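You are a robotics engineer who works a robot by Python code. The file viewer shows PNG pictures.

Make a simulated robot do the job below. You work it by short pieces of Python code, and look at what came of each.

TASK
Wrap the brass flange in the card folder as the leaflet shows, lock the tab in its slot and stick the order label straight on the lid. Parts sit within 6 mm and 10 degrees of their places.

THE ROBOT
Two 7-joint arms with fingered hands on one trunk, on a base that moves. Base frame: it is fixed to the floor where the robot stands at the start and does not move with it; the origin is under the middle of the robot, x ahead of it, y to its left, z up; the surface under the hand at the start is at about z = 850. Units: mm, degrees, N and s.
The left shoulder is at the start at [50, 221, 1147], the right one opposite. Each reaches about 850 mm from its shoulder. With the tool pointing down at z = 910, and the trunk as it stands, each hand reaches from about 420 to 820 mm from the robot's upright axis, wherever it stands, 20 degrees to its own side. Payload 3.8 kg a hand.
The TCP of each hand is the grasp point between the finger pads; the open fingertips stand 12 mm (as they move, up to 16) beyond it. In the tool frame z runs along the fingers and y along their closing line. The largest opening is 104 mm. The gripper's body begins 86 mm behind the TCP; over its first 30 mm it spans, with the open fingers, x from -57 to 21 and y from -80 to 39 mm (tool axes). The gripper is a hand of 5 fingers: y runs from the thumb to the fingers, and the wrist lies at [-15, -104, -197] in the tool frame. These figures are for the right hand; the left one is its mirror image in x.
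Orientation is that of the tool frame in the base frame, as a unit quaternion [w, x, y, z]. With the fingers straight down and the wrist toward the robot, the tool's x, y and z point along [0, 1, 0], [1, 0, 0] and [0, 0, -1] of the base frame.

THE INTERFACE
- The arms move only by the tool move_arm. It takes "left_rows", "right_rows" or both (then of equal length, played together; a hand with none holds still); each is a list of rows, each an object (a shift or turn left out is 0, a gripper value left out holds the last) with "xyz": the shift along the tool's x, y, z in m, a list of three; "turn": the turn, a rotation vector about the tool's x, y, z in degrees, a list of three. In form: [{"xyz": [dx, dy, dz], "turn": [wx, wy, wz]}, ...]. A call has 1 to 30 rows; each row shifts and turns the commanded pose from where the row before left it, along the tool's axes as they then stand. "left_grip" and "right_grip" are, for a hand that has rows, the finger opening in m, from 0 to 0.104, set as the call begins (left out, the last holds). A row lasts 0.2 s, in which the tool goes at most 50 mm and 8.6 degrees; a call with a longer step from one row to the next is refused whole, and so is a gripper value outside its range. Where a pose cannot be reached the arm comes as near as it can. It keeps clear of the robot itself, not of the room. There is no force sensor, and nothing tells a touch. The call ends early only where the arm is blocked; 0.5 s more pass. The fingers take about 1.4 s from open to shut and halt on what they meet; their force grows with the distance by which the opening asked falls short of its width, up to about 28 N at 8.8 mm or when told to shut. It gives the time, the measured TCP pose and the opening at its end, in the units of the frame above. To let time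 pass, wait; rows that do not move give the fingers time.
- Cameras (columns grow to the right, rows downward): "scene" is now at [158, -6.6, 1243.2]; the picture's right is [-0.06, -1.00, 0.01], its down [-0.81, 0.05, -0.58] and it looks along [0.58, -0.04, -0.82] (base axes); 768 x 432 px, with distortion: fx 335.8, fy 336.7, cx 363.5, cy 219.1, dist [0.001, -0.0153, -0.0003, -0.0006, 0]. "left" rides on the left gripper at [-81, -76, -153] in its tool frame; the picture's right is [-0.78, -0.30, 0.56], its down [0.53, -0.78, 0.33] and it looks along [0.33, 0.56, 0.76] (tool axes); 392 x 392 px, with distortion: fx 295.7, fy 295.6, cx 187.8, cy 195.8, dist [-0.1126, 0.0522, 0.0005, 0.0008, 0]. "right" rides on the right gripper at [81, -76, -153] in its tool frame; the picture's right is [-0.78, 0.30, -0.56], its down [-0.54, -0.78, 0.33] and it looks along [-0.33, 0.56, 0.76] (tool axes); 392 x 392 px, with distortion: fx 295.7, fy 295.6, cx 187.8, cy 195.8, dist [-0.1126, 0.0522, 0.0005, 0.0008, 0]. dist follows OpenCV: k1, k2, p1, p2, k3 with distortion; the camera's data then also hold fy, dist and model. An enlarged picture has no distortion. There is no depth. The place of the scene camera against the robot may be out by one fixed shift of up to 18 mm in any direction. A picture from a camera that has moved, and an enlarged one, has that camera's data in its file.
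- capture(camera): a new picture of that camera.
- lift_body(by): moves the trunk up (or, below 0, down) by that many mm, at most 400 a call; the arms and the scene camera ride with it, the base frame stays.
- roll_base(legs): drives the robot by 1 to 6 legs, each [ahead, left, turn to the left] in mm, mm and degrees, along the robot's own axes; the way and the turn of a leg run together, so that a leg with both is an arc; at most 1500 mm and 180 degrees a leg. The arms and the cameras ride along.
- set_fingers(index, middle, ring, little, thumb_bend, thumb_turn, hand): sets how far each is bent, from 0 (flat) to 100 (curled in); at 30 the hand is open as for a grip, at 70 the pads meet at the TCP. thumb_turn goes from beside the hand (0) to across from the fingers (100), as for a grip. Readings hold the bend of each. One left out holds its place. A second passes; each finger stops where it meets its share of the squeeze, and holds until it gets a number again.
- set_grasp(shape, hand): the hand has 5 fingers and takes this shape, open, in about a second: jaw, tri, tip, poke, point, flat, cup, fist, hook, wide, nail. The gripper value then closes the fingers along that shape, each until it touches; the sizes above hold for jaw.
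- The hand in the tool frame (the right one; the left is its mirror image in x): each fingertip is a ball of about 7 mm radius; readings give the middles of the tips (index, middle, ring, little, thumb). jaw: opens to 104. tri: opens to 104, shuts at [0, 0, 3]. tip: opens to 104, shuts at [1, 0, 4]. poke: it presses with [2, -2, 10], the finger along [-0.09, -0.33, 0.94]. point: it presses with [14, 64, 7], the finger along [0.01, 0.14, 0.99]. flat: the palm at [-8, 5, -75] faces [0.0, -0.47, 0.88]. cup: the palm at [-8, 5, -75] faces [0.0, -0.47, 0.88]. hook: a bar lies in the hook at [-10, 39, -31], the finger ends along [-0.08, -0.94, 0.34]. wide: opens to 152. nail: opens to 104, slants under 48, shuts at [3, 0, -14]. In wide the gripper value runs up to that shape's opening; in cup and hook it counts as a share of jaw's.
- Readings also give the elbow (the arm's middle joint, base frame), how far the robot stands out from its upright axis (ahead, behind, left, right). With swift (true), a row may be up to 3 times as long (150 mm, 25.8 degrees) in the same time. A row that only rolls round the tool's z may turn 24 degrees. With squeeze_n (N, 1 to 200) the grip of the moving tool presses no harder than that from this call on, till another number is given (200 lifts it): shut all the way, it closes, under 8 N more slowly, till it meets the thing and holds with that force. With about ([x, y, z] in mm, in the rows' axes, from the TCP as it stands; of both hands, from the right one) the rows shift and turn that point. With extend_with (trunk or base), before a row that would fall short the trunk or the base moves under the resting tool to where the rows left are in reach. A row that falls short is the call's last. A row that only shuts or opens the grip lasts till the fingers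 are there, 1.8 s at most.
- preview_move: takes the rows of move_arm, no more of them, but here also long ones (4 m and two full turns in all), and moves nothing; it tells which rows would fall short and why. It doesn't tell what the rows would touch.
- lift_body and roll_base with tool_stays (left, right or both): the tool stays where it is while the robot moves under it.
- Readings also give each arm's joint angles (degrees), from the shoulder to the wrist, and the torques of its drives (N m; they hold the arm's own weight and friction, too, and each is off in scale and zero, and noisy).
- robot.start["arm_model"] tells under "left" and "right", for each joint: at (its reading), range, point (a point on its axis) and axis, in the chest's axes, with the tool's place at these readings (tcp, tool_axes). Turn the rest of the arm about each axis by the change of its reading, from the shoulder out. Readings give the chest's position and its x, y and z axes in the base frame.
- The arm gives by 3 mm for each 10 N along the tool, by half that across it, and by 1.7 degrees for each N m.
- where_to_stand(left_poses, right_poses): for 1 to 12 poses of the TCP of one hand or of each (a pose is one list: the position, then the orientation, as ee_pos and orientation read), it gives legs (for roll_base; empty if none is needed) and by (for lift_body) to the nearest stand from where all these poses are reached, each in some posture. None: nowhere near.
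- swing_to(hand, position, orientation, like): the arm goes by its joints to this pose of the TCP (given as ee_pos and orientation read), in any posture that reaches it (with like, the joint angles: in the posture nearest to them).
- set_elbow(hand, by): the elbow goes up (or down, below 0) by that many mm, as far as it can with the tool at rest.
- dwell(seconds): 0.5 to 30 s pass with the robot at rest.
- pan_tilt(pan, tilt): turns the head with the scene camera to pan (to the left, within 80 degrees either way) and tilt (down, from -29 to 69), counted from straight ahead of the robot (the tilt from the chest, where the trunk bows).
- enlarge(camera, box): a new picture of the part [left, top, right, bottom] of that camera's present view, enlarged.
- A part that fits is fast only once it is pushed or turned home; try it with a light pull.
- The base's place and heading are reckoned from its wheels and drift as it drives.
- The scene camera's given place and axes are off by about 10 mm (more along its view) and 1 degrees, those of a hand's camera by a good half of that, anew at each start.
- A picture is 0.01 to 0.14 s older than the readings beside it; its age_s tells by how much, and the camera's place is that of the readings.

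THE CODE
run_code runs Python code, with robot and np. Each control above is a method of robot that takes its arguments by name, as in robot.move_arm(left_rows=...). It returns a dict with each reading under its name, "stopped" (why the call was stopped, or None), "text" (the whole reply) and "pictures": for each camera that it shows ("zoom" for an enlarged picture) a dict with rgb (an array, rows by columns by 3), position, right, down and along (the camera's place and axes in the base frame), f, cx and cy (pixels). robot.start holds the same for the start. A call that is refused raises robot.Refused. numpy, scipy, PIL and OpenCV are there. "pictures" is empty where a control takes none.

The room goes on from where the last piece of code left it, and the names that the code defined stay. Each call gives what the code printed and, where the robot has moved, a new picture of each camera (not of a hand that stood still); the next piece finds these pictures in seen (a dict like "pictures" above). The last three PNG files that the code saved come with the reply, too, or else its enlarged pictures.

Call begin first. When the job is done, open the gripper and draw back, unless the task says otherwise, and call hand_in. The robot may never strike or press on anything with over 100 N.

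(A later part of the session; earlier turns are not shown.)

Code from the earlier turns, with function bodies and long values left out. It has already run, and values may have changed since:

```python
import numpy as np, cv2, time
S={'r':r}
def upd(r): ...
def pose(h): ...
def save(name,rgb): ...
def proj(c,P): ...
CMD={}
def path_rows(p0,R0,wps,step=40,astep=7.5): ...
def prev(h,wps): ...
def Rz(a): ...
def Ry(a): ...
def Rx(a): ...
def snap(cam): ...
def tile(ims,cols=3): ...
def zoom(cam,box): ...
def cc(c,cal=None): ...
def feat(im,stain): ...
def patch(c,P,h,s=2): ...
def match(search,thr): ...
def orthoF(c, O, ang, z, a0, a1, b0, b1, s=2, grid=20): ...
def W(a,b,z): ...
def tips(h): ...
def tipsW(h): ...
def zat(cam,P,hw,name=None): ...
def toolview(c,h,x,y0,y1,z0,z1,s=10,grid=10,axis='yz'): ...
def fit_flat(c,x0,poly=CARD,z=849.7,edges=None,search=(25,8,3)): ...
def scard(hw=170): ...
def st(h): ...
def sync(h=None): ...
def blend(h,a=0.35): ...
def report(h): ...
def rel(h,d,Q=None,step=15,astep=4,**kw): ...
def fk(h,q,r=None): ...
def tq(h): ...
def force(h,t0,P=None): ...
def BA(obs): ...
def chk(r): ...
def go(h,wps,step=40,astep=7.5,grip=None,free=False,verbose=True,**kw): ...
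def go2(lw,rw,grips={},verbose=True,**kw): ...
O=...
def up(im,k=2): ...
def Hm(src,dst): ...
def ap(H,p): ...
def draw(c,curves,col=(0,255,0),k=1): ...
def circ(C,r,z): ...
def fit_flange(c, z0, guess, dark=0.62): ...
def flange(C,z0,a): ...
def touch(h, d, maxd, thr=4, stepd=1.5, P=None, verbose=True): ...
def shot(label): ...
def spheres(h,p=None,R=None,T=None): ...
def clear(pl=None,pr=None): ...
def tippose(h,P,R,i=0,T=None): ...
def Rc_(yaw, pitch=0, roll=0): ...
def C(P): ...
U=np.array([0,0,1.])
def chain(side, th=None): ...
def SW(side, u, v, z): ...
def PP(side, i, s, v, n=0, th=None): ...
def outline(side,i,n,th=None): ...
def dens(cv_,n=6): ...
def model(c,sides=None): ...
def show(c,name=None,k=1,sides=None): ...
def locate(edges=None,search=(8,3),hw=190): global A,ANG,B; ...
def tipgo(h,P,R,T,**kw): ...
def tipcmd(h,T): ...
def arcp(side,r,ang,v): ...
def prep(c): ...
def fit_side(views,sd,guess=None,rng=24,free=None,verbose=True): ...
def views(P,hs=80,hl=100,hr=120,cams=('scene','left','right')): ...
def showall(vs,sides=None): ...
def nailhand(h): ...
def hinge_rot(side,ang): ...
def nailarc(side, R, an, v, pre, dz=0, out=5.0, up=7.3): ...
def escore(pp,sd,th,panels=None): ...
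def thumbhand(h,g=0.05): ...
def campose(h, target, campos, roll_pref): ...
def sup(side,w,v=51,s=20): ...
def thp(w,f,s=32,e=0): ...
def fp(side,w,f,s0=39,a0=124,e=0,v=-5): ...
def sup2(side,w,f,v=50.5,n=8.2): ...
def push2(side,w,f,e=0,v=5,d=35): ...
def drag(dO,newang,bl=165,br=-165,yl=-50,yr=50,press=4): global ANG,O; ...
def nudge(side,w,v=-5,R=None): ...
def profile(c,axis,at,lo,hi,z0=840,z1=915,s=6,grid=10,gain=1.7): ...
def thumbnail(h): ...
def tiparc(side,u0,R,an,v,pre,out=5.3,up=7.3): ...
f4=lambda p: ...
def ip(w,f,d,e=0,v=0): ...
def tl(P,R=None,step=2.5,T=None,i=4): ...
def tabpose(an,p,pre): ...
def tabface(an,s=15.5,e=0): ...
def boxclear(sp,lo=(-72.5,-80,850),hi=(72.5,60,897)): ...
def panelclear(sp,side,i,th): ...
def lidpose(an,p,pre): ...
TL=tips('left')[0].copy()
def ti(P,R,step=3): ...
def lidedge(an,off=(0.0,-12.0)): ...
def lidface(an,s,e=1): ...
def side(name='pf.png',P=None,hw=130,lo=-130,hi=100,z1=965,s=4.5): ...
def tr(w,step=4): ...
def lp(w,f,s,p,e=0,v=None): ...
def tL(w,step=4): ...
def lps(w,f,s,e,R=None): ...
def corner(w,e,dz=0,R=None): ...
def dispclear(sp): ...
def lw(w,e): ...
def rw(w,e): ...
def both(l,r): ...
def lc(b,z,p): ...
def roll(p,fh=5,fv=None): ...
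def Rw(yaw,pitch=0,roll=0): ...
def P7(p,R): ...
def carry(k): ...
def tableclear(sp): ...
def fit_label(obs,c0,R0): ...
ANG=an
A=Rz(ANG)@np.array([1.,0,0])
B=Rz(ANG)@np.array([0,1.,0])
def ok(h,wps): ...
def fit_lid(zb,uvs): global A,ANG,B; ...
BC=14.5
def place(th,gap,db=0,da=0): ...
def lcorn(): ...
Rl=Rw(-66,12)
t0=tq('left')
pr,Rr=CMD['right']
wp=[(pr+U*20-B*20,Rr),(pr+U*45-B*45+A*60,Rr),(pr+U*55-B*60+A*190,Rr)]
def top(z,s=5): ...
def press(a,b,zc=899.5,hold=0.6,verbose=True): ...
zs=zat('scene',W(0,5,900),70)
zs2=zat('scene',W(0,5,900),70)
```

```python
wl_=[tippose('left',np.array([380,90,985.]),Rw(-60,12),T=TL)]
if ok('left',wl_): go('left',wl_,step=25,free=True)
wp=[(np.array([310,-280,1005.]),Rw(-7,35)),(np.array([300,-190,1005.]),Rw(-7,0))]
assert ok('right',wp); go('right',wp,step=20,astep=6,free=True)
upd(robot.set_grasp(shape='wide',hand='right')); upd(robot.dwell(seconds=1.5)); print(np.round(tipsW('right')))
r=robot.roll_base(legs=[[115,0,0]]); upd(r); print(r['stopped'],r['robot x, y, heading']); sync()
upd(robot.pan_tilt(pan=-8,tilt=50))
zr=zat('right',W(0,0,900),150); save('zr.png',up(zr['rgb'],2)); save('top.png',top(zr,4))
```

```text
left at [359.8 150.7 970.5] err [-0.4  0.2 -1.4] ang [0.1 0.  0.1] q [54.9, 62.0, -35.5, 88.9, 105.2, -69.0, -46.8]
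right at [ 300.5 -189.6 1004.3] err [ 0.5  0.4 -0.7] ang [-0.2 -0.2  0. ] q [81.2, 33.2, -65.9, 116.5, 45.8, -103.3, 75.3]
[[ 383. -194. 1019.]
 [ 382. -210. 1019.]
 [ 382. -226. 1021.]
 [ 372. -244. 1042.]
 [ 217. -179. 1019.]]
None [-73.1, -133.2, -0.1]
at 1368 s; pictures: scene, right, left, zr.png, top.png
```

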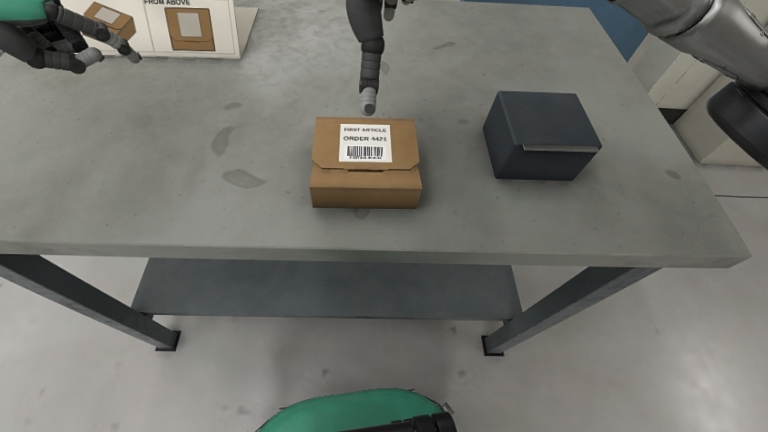

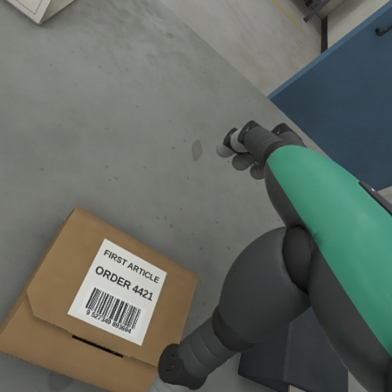

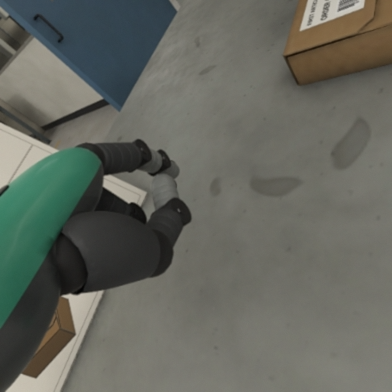

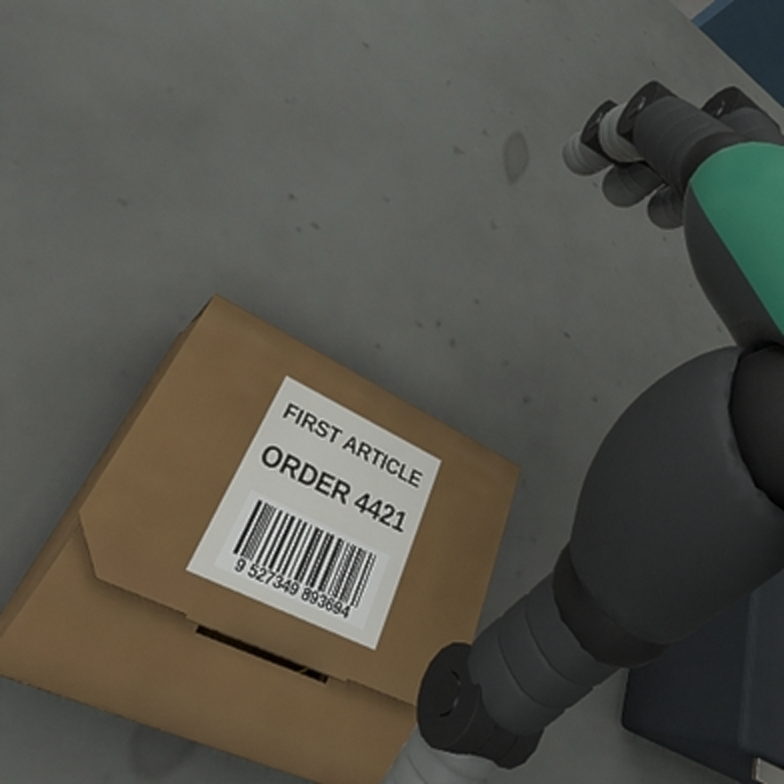

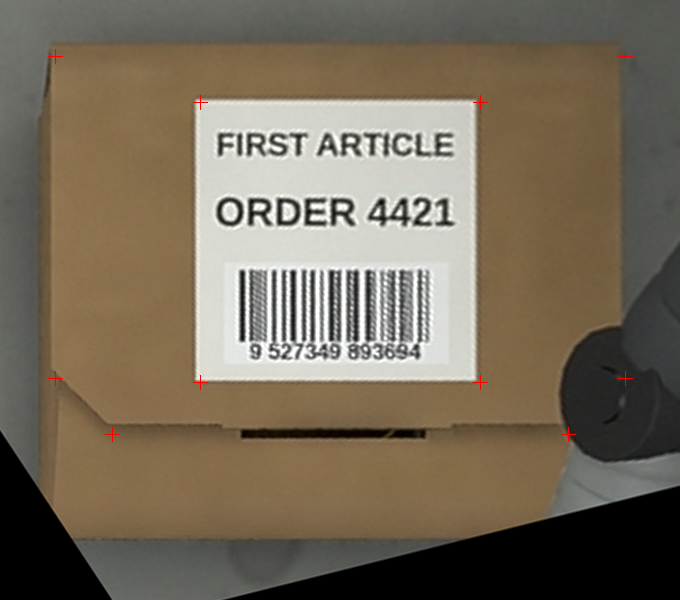

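```python
O[:2]+=(B*2.7+A*-1.0)[:2]
Rg=Rc_(90,0); pg=W(-5,-1,885.5); A1=24; O1=np.array([488,-255,O[2]])
ws=[carry(k) for k in np.linspace(0.1,1,10)]
print([dispclear(spheres('right',*w)) for w in ws],min(clear(None,w)[0] for w in ws))
good=ok('right',[(pg+U*70,Rg),(pg,Rg)]+ws+[(ws[-1][0]+U*80,ws[-1][1])]); print(good)
if good:
    go('right',[(pg+U*70,Rg),(pg+U*25,Rg)],step=20,free=True); go('right',[(pg,Rg)],step=6)
    chk(robot.move_arm(right_rows=[{}],right_grip=0.116,squeeze_n=6)); upd(robot.dwell(seconds=1.5)); print(tips('right'),S['r']['right_finger_gap'])
    save('zr.png',up(zat('right',W(-40,-25,895),110)['rgb'],2))
```

```text
[np.float64(142.2), np.float64(134.0), np.float64(115.6), np.float64(96.4), np.float64(80.0), np.float64(66.7), np.float64(57.1), np.float64(51.2), np.float64(49.3), np.float64(58.2)] 239.3
True
right at [ 388.6 -182.8  912.1] err [-2.  -0.4  1.6] ang [-0.2 -0.2  0. ] q [72.3, 35.5, -74.3, 121.2, 35.1, -97.6, 82.1]
right at [ 389.8 -181.5  887. ] err [-0.8  0.9  1.5] ang [-0.2 -0.2  0. ] q [70.0, 35.7, -76.2, 120.1, 32.0, -95.1, 82.7]
[[  6.8  70.2  -3.2]
 [-11.4  68.   -2.3]
 [-26.8  67.3  -4.9]
 [-42.9  58.9 -19.5]
 [  0.8 -68.8  -4.4]] 123.5
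at 1375 s; pictures: scene, right, zr.png
```

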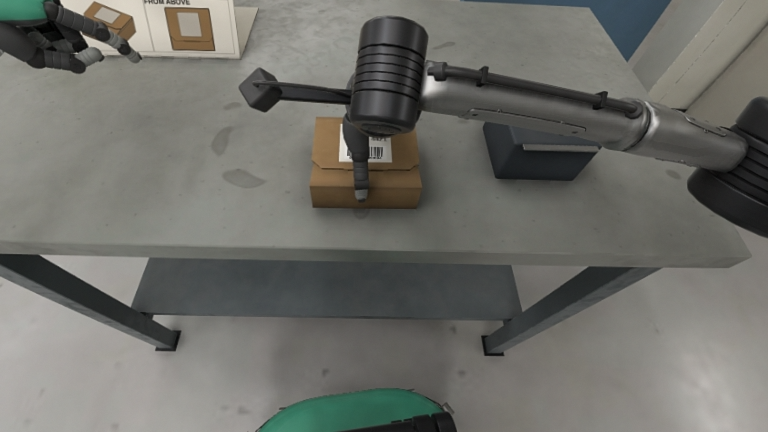

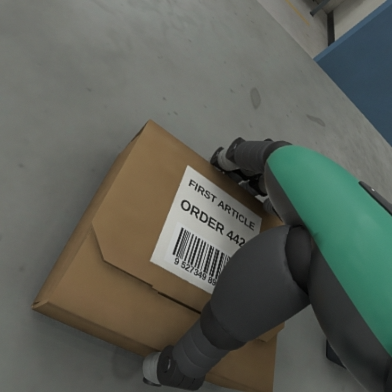

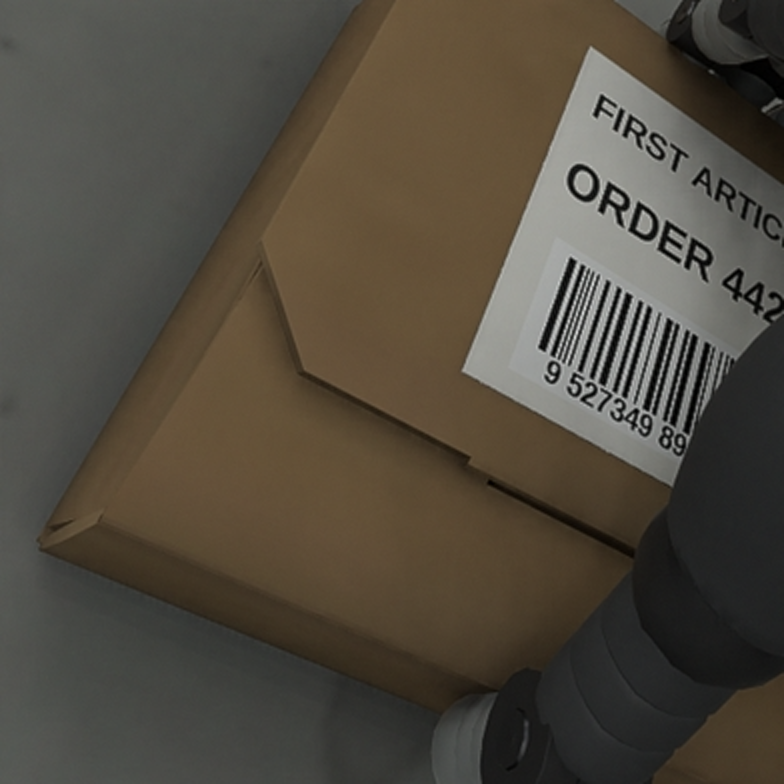

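```python
go('right',ws[:5],step=8,astep=3)
p,R=pose('right'); Pm=p+R@Rg.T@(W(-40,-25,895)-pg)
z1=zat('right',Pm,110); print(S['r']['right_finger_gap'])
save('zr.png',up(z1['rgb'],2))
```

```text
right at [ 432.7 -218.2  887.3] err [-2.2  0.9  1.8] ang [ 0.1  0.1 -0.5] q [74.4, 50.3, -74.5, 106.4, 74.8, -54.6, 1.2]
124.4
at 1380 s; pictures: scene, right, zr.png
```

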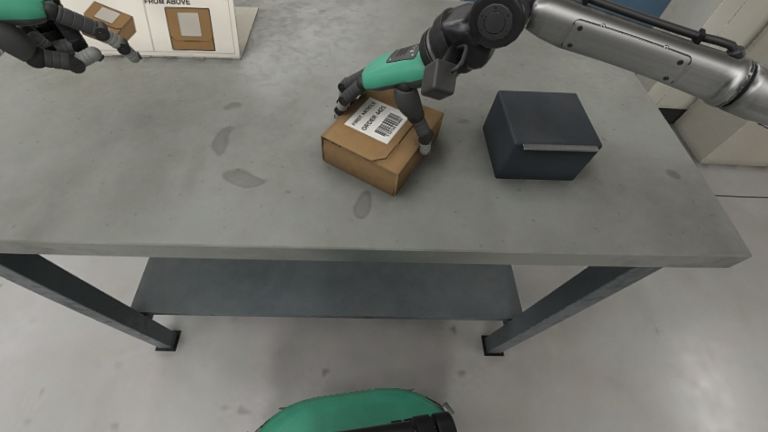

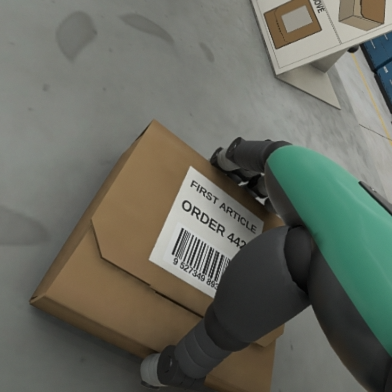

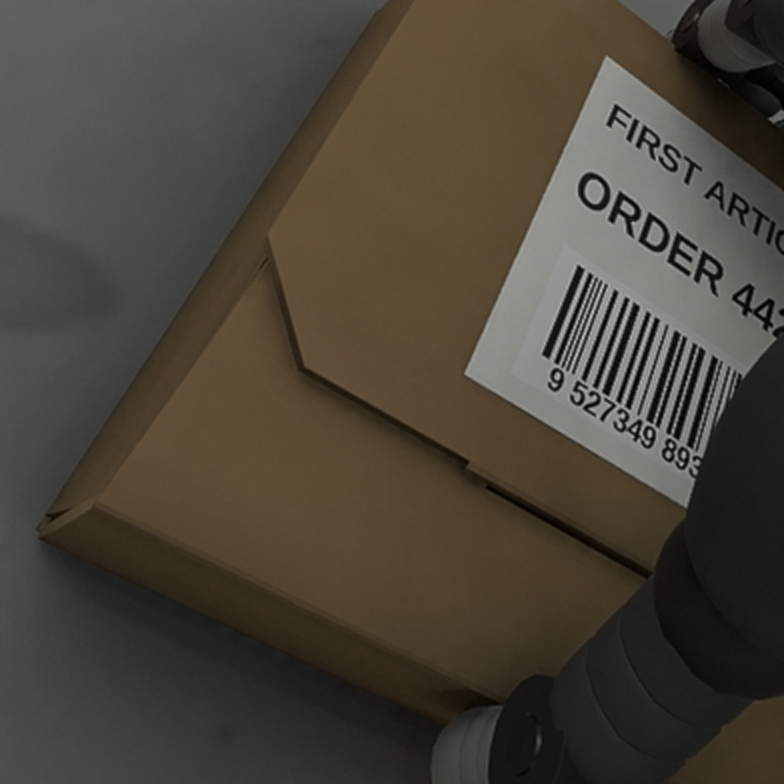

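```python
go('right',ws[5:],step=8,astep=3)
chk(robot.move_arm(right_rows=[{}],right_grip=0.152)); upd(robot.dwell(seconds=1))
rel('right',U*100,step=12,free=True)
O[:2]=O1[:2]; ANG=A1-2.5; A=Rz(ANG)@np.array([1.,0,0]); B=Rz(ANG)@np.array([0,1.,0])
wp=[(pose('right')[0]+np.array([-20,-130,40]),Rw(80,0))]
if ok('right',wp): go('right',wp,step=20,astep=6,free=True)
zs=zat('scene',W(0,0,885),80); save('zs.png',zs['rgb']); save('top.png',top(zs,4))
```

```text
right at [ 481.6 -258.5  887. ] err [-2.2 -0.6  1.5] ang [ 0.3 -0.2 -0.5] q [79.4, 28.7, -69.1, 58.2, 107.5, -89.3, -86.8]
right at [ 483.2 -258.6  984.6] err [-0.6 -0.7 -0.9] ang [ 0.4 -0.3 -0.5] q [87.7, 29.4, -66.7, 60.4, 110.6, -96.6, -80.0]
right at [ 461.6 -389.3 1024.4] err [-1.6 -0.7 -0.2] ang [ 0.   0.1 -0.1] q [85.1, 56.3, -61.2, 80.9, 111.0, -86.1, -54.9]
at 1393 s; pictures: scene, right, zs.png, top.png
```

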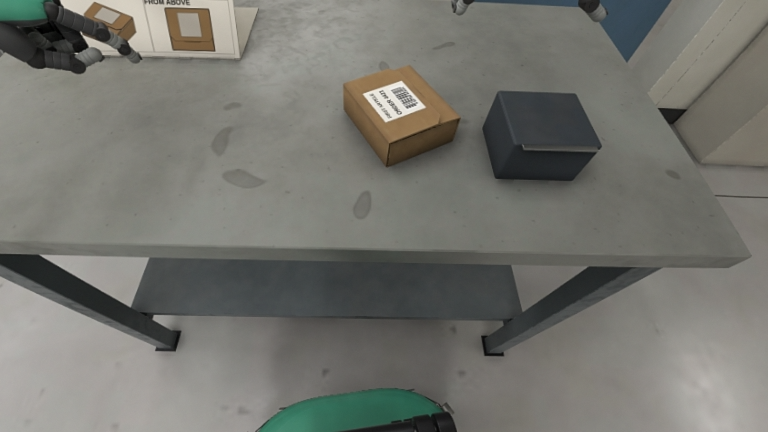

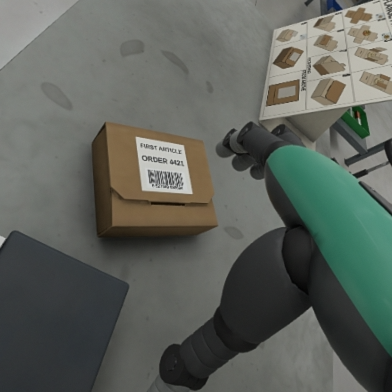

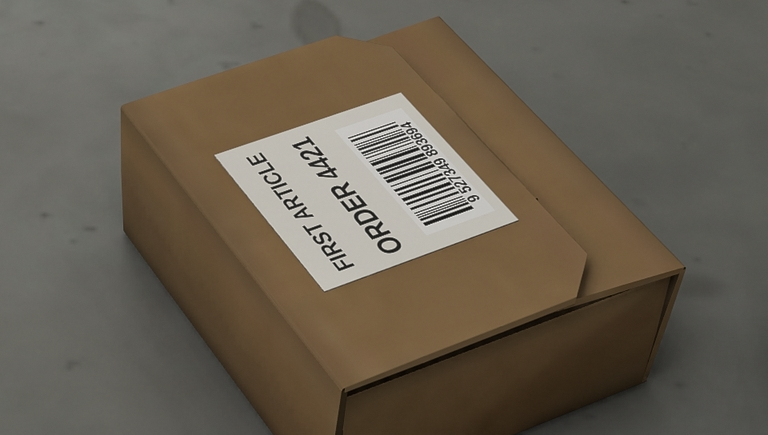

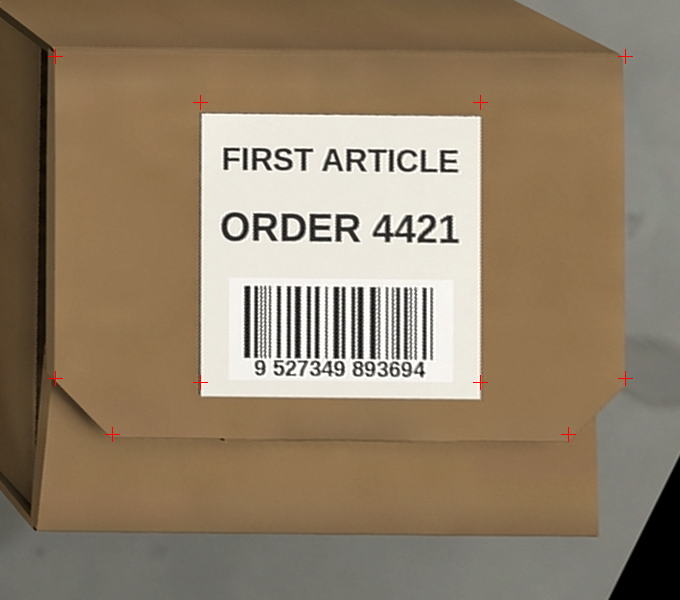

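```python
ANG-=0.4; A=Rz(ANG)@np.array([1.,0,0]); B=Rz(ANG)@np.array([0,1.,0]); O[:2]+=(B*-1)[:2]
z0=side(None,W(0,0,885),90)
upd(robot.set_grasp(shape='point',hand='right')); upd(robot.dwell(seconds=2)); TR=tips('right')[0].copy()
RP=Rw(85,12)
wp=[tippose('right',W(0,-28,960),RP,T=TR),tippose('right',W(0,-28,917),RP,T=TR)]
print([dispclear(spheres('right',*w)) for w in wp])
assert ok('right',wp+[tippose('right',W(0,-28,893),RP,T=TR)])
go('right',wp,step=15,free=True); t0r=tq('right')
for z_ in(910,905,900,896,893): tr(tippose('right',W(0,-28,z_),RP,T=TR),step=3)
upd(robot.dwell(seconds=3))
tr(tippose('right',W(0,-28,915),RP,T=TR),step=3)
wp=[tippose('right',W(0,-40,975),RP,T=TR),tippose('right',W(-20,-110,1010),RP,T=TR)]
if ok('right',wp): go('right',wp,step=15,free=True)
upd(robot.dwell(seconds=30))
z1=side(None,W(0,0,885),90)
save('pf.png',np.vstack([profile(z,'a',-71.5,-80,80,z0=845,z1=925,s=5.5) for z in(z0,z1)]))
zr=zat('right',W(0,-10,895),100); save('zr.png',up(zr['rgb'],2)); save('top.png',top(z1,4))
```

```text
[np.float64(69.5), np.float64(42.9)]
right at [ 507.2 -344.9  903. ] err [-0.2 -0.4 -0.8] ang [-0.2  0.2 -0.4] q [72.9, 44.6, -61.2, 63.2, 116.6, -76.9, -75.7]
R [ -0. -28. 910.] [ -1.8 -27.8 910.8] [ 0.2 -0.5  0.5]
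R [ -0. -28. 905.] [ -1.  -28.4 905.7] [ 0.6 -1.9  3.7]
R [ -0. -28. 900.] [ -1.7 -28.7 906.6] [ 1.4 -3.7  8.1]
R [ -0. -28. 896.] [  0.5 -26.9 905.1] [ 1.1 -4.  11.3]
R [ -0. -28. 893.] [  1.6 -27.2 905.7] [ 1.1 -4.8 14. ]
R [ -0. -28. 915.] [ -2.4 -29.8 914.2] [ 0.4 -0.3  0.2]
right at [ 517.7 -428.2  998.2] err [-0.6 -0.   1.4] ang [-0.   0.2  0.3] q [85.2, 44.2, -59.3, 47.7, 117.3, -93.7, -79.9]
at 1441 s; pictures: scene, right, pf.png, zr.png, top.png
```

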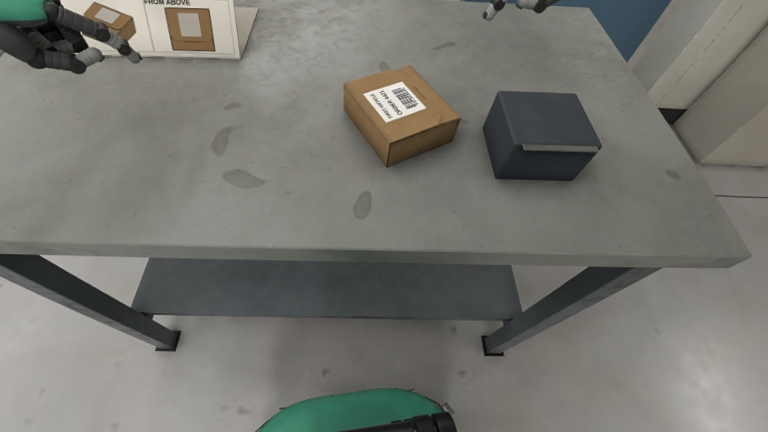

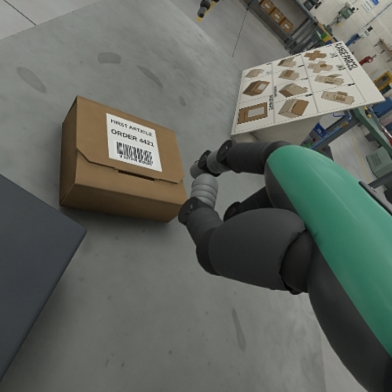

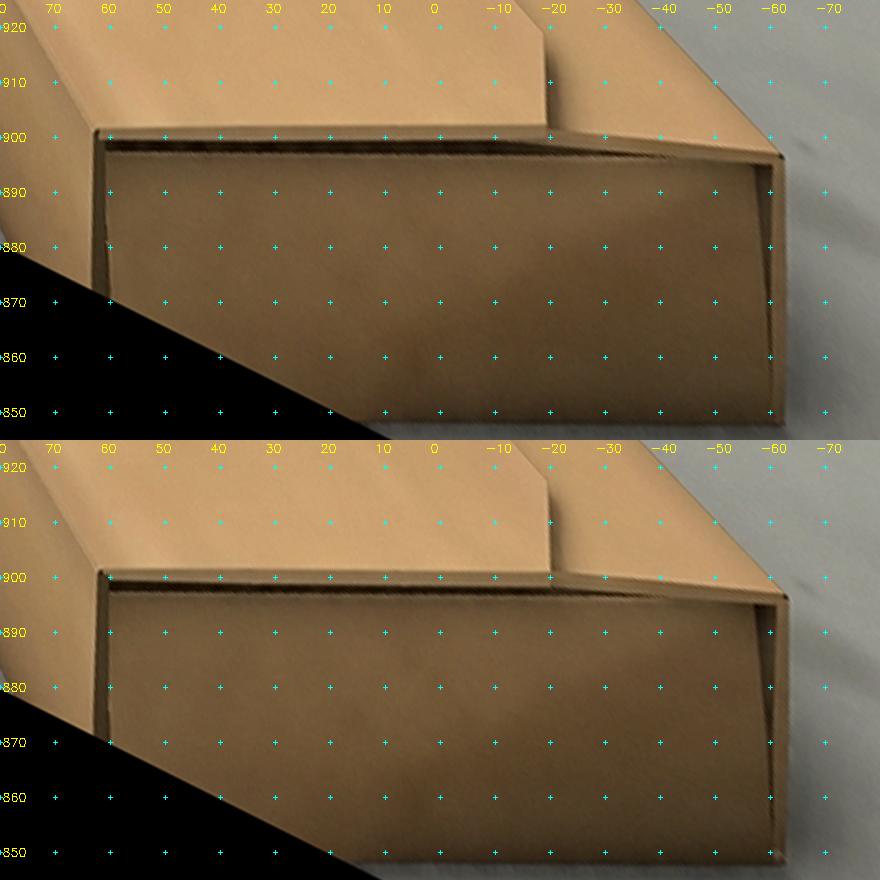

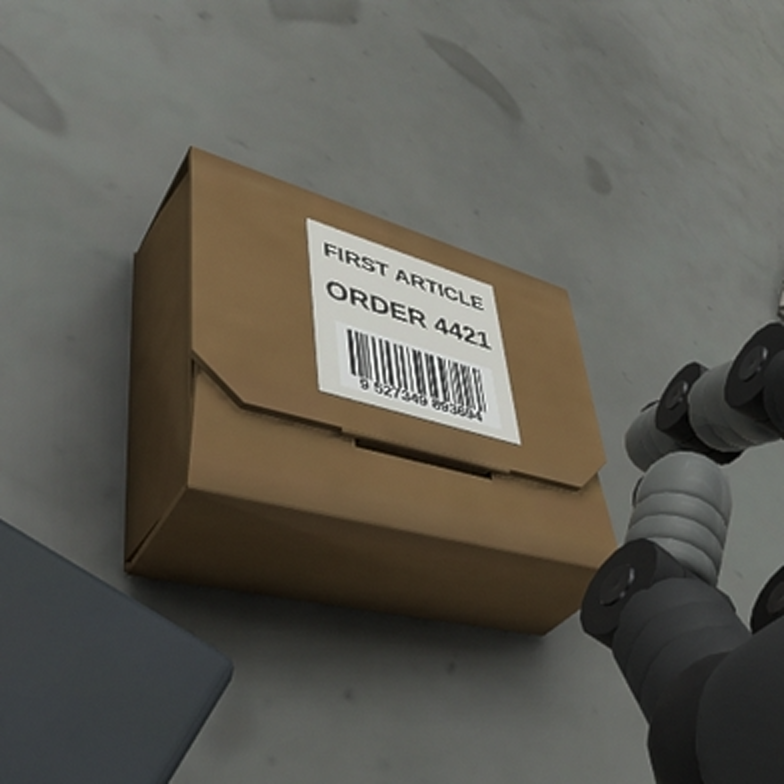

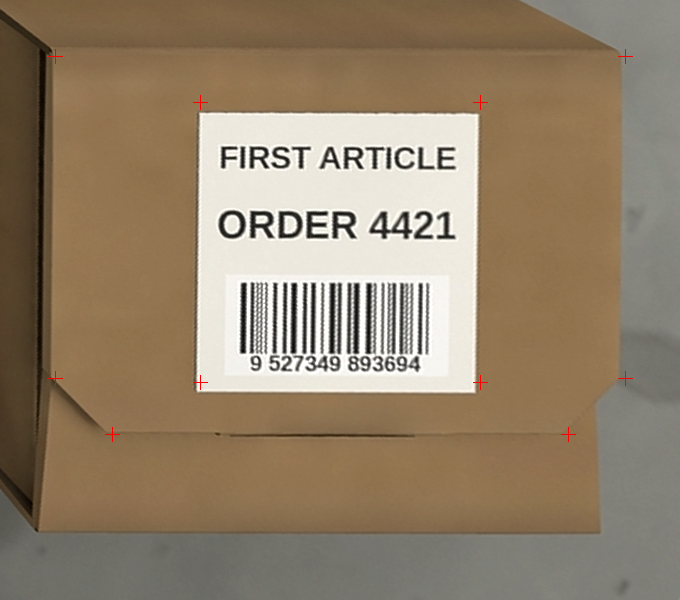

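```python
wp=[(np.array([430,-450,1070.]),Rw(45,8))]
if ok('right',wp): go('right',wp,step=20,astep=6,free=True)
wp=[(np.array([410,190,1050.]),Rw(-45,8))]
if ok('left',wp): go('left',wp,step=20,astep=6,free=True)
for h in('left','right'):
    upd(robot.set_grasp(shape='jaw',hand=h)); chk(robot.move_arm(**{h+'_rows':[{}],h+'_grip':0.104},squeeze_n=200))
upd(robot.pan_tilt(pan=-5,tilt=38)); upd(robot.dwell(seconds=3))
print(S['r']['left_finger_gap'],S['r']['right_finger_gap'],pose('left')[0],pose('right')[0])
save('zs.png',zat('scene',W(0,0,880),85)['rgb'])
```

```text
right at [ 430.2 -449.7 1070.6] err [0.2 0.3 0.6] ang [-0.  -0.3 -0.1] q [81.1, 80.8, -56.7, 102.6, 109.4, -65.7, -25.0]
left at [ 407.8  189.1 1050.9] err [-2.2 -0.9  0.9] ang [ 0.2 -0.1 -0.2] q [50.6, 84.6, -28.5, 107.9, 109.2, -64.1, -25.9]
95.7 97.4 [ 408.   189.1 1050.6] [ 430.2 -449.7 1070.3]
at 1453 s; pictures: scene, right, left, zs.png
```

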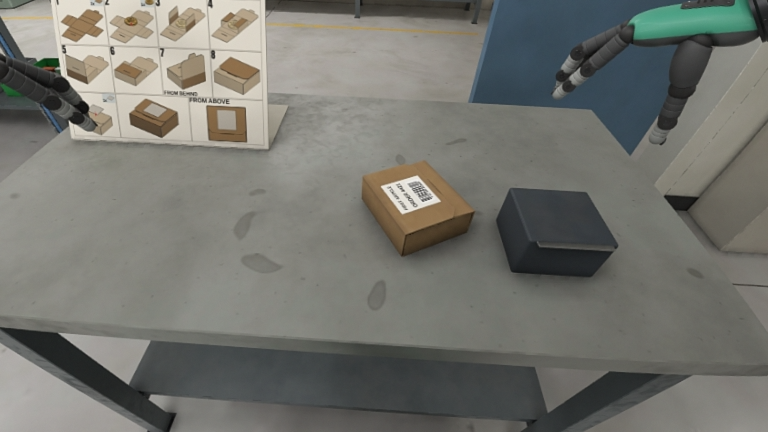

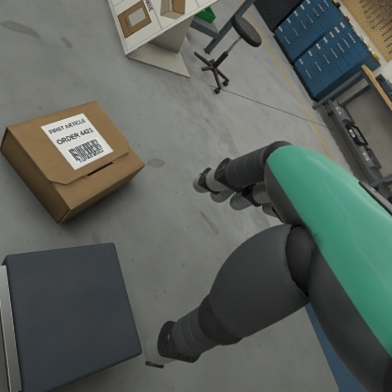

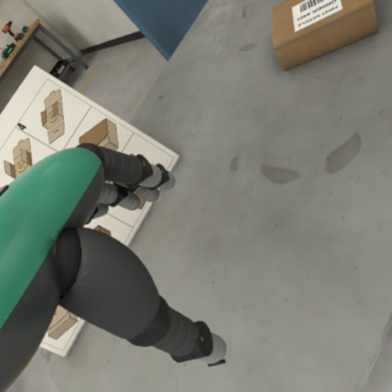

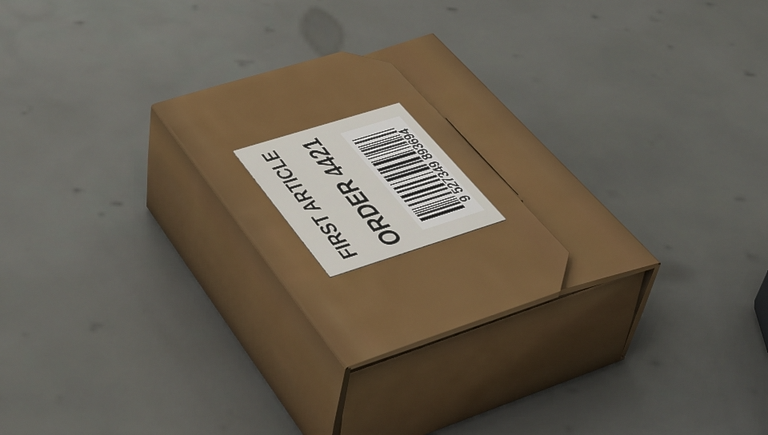

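Request:
hand_in()

```text
Handed in.
```

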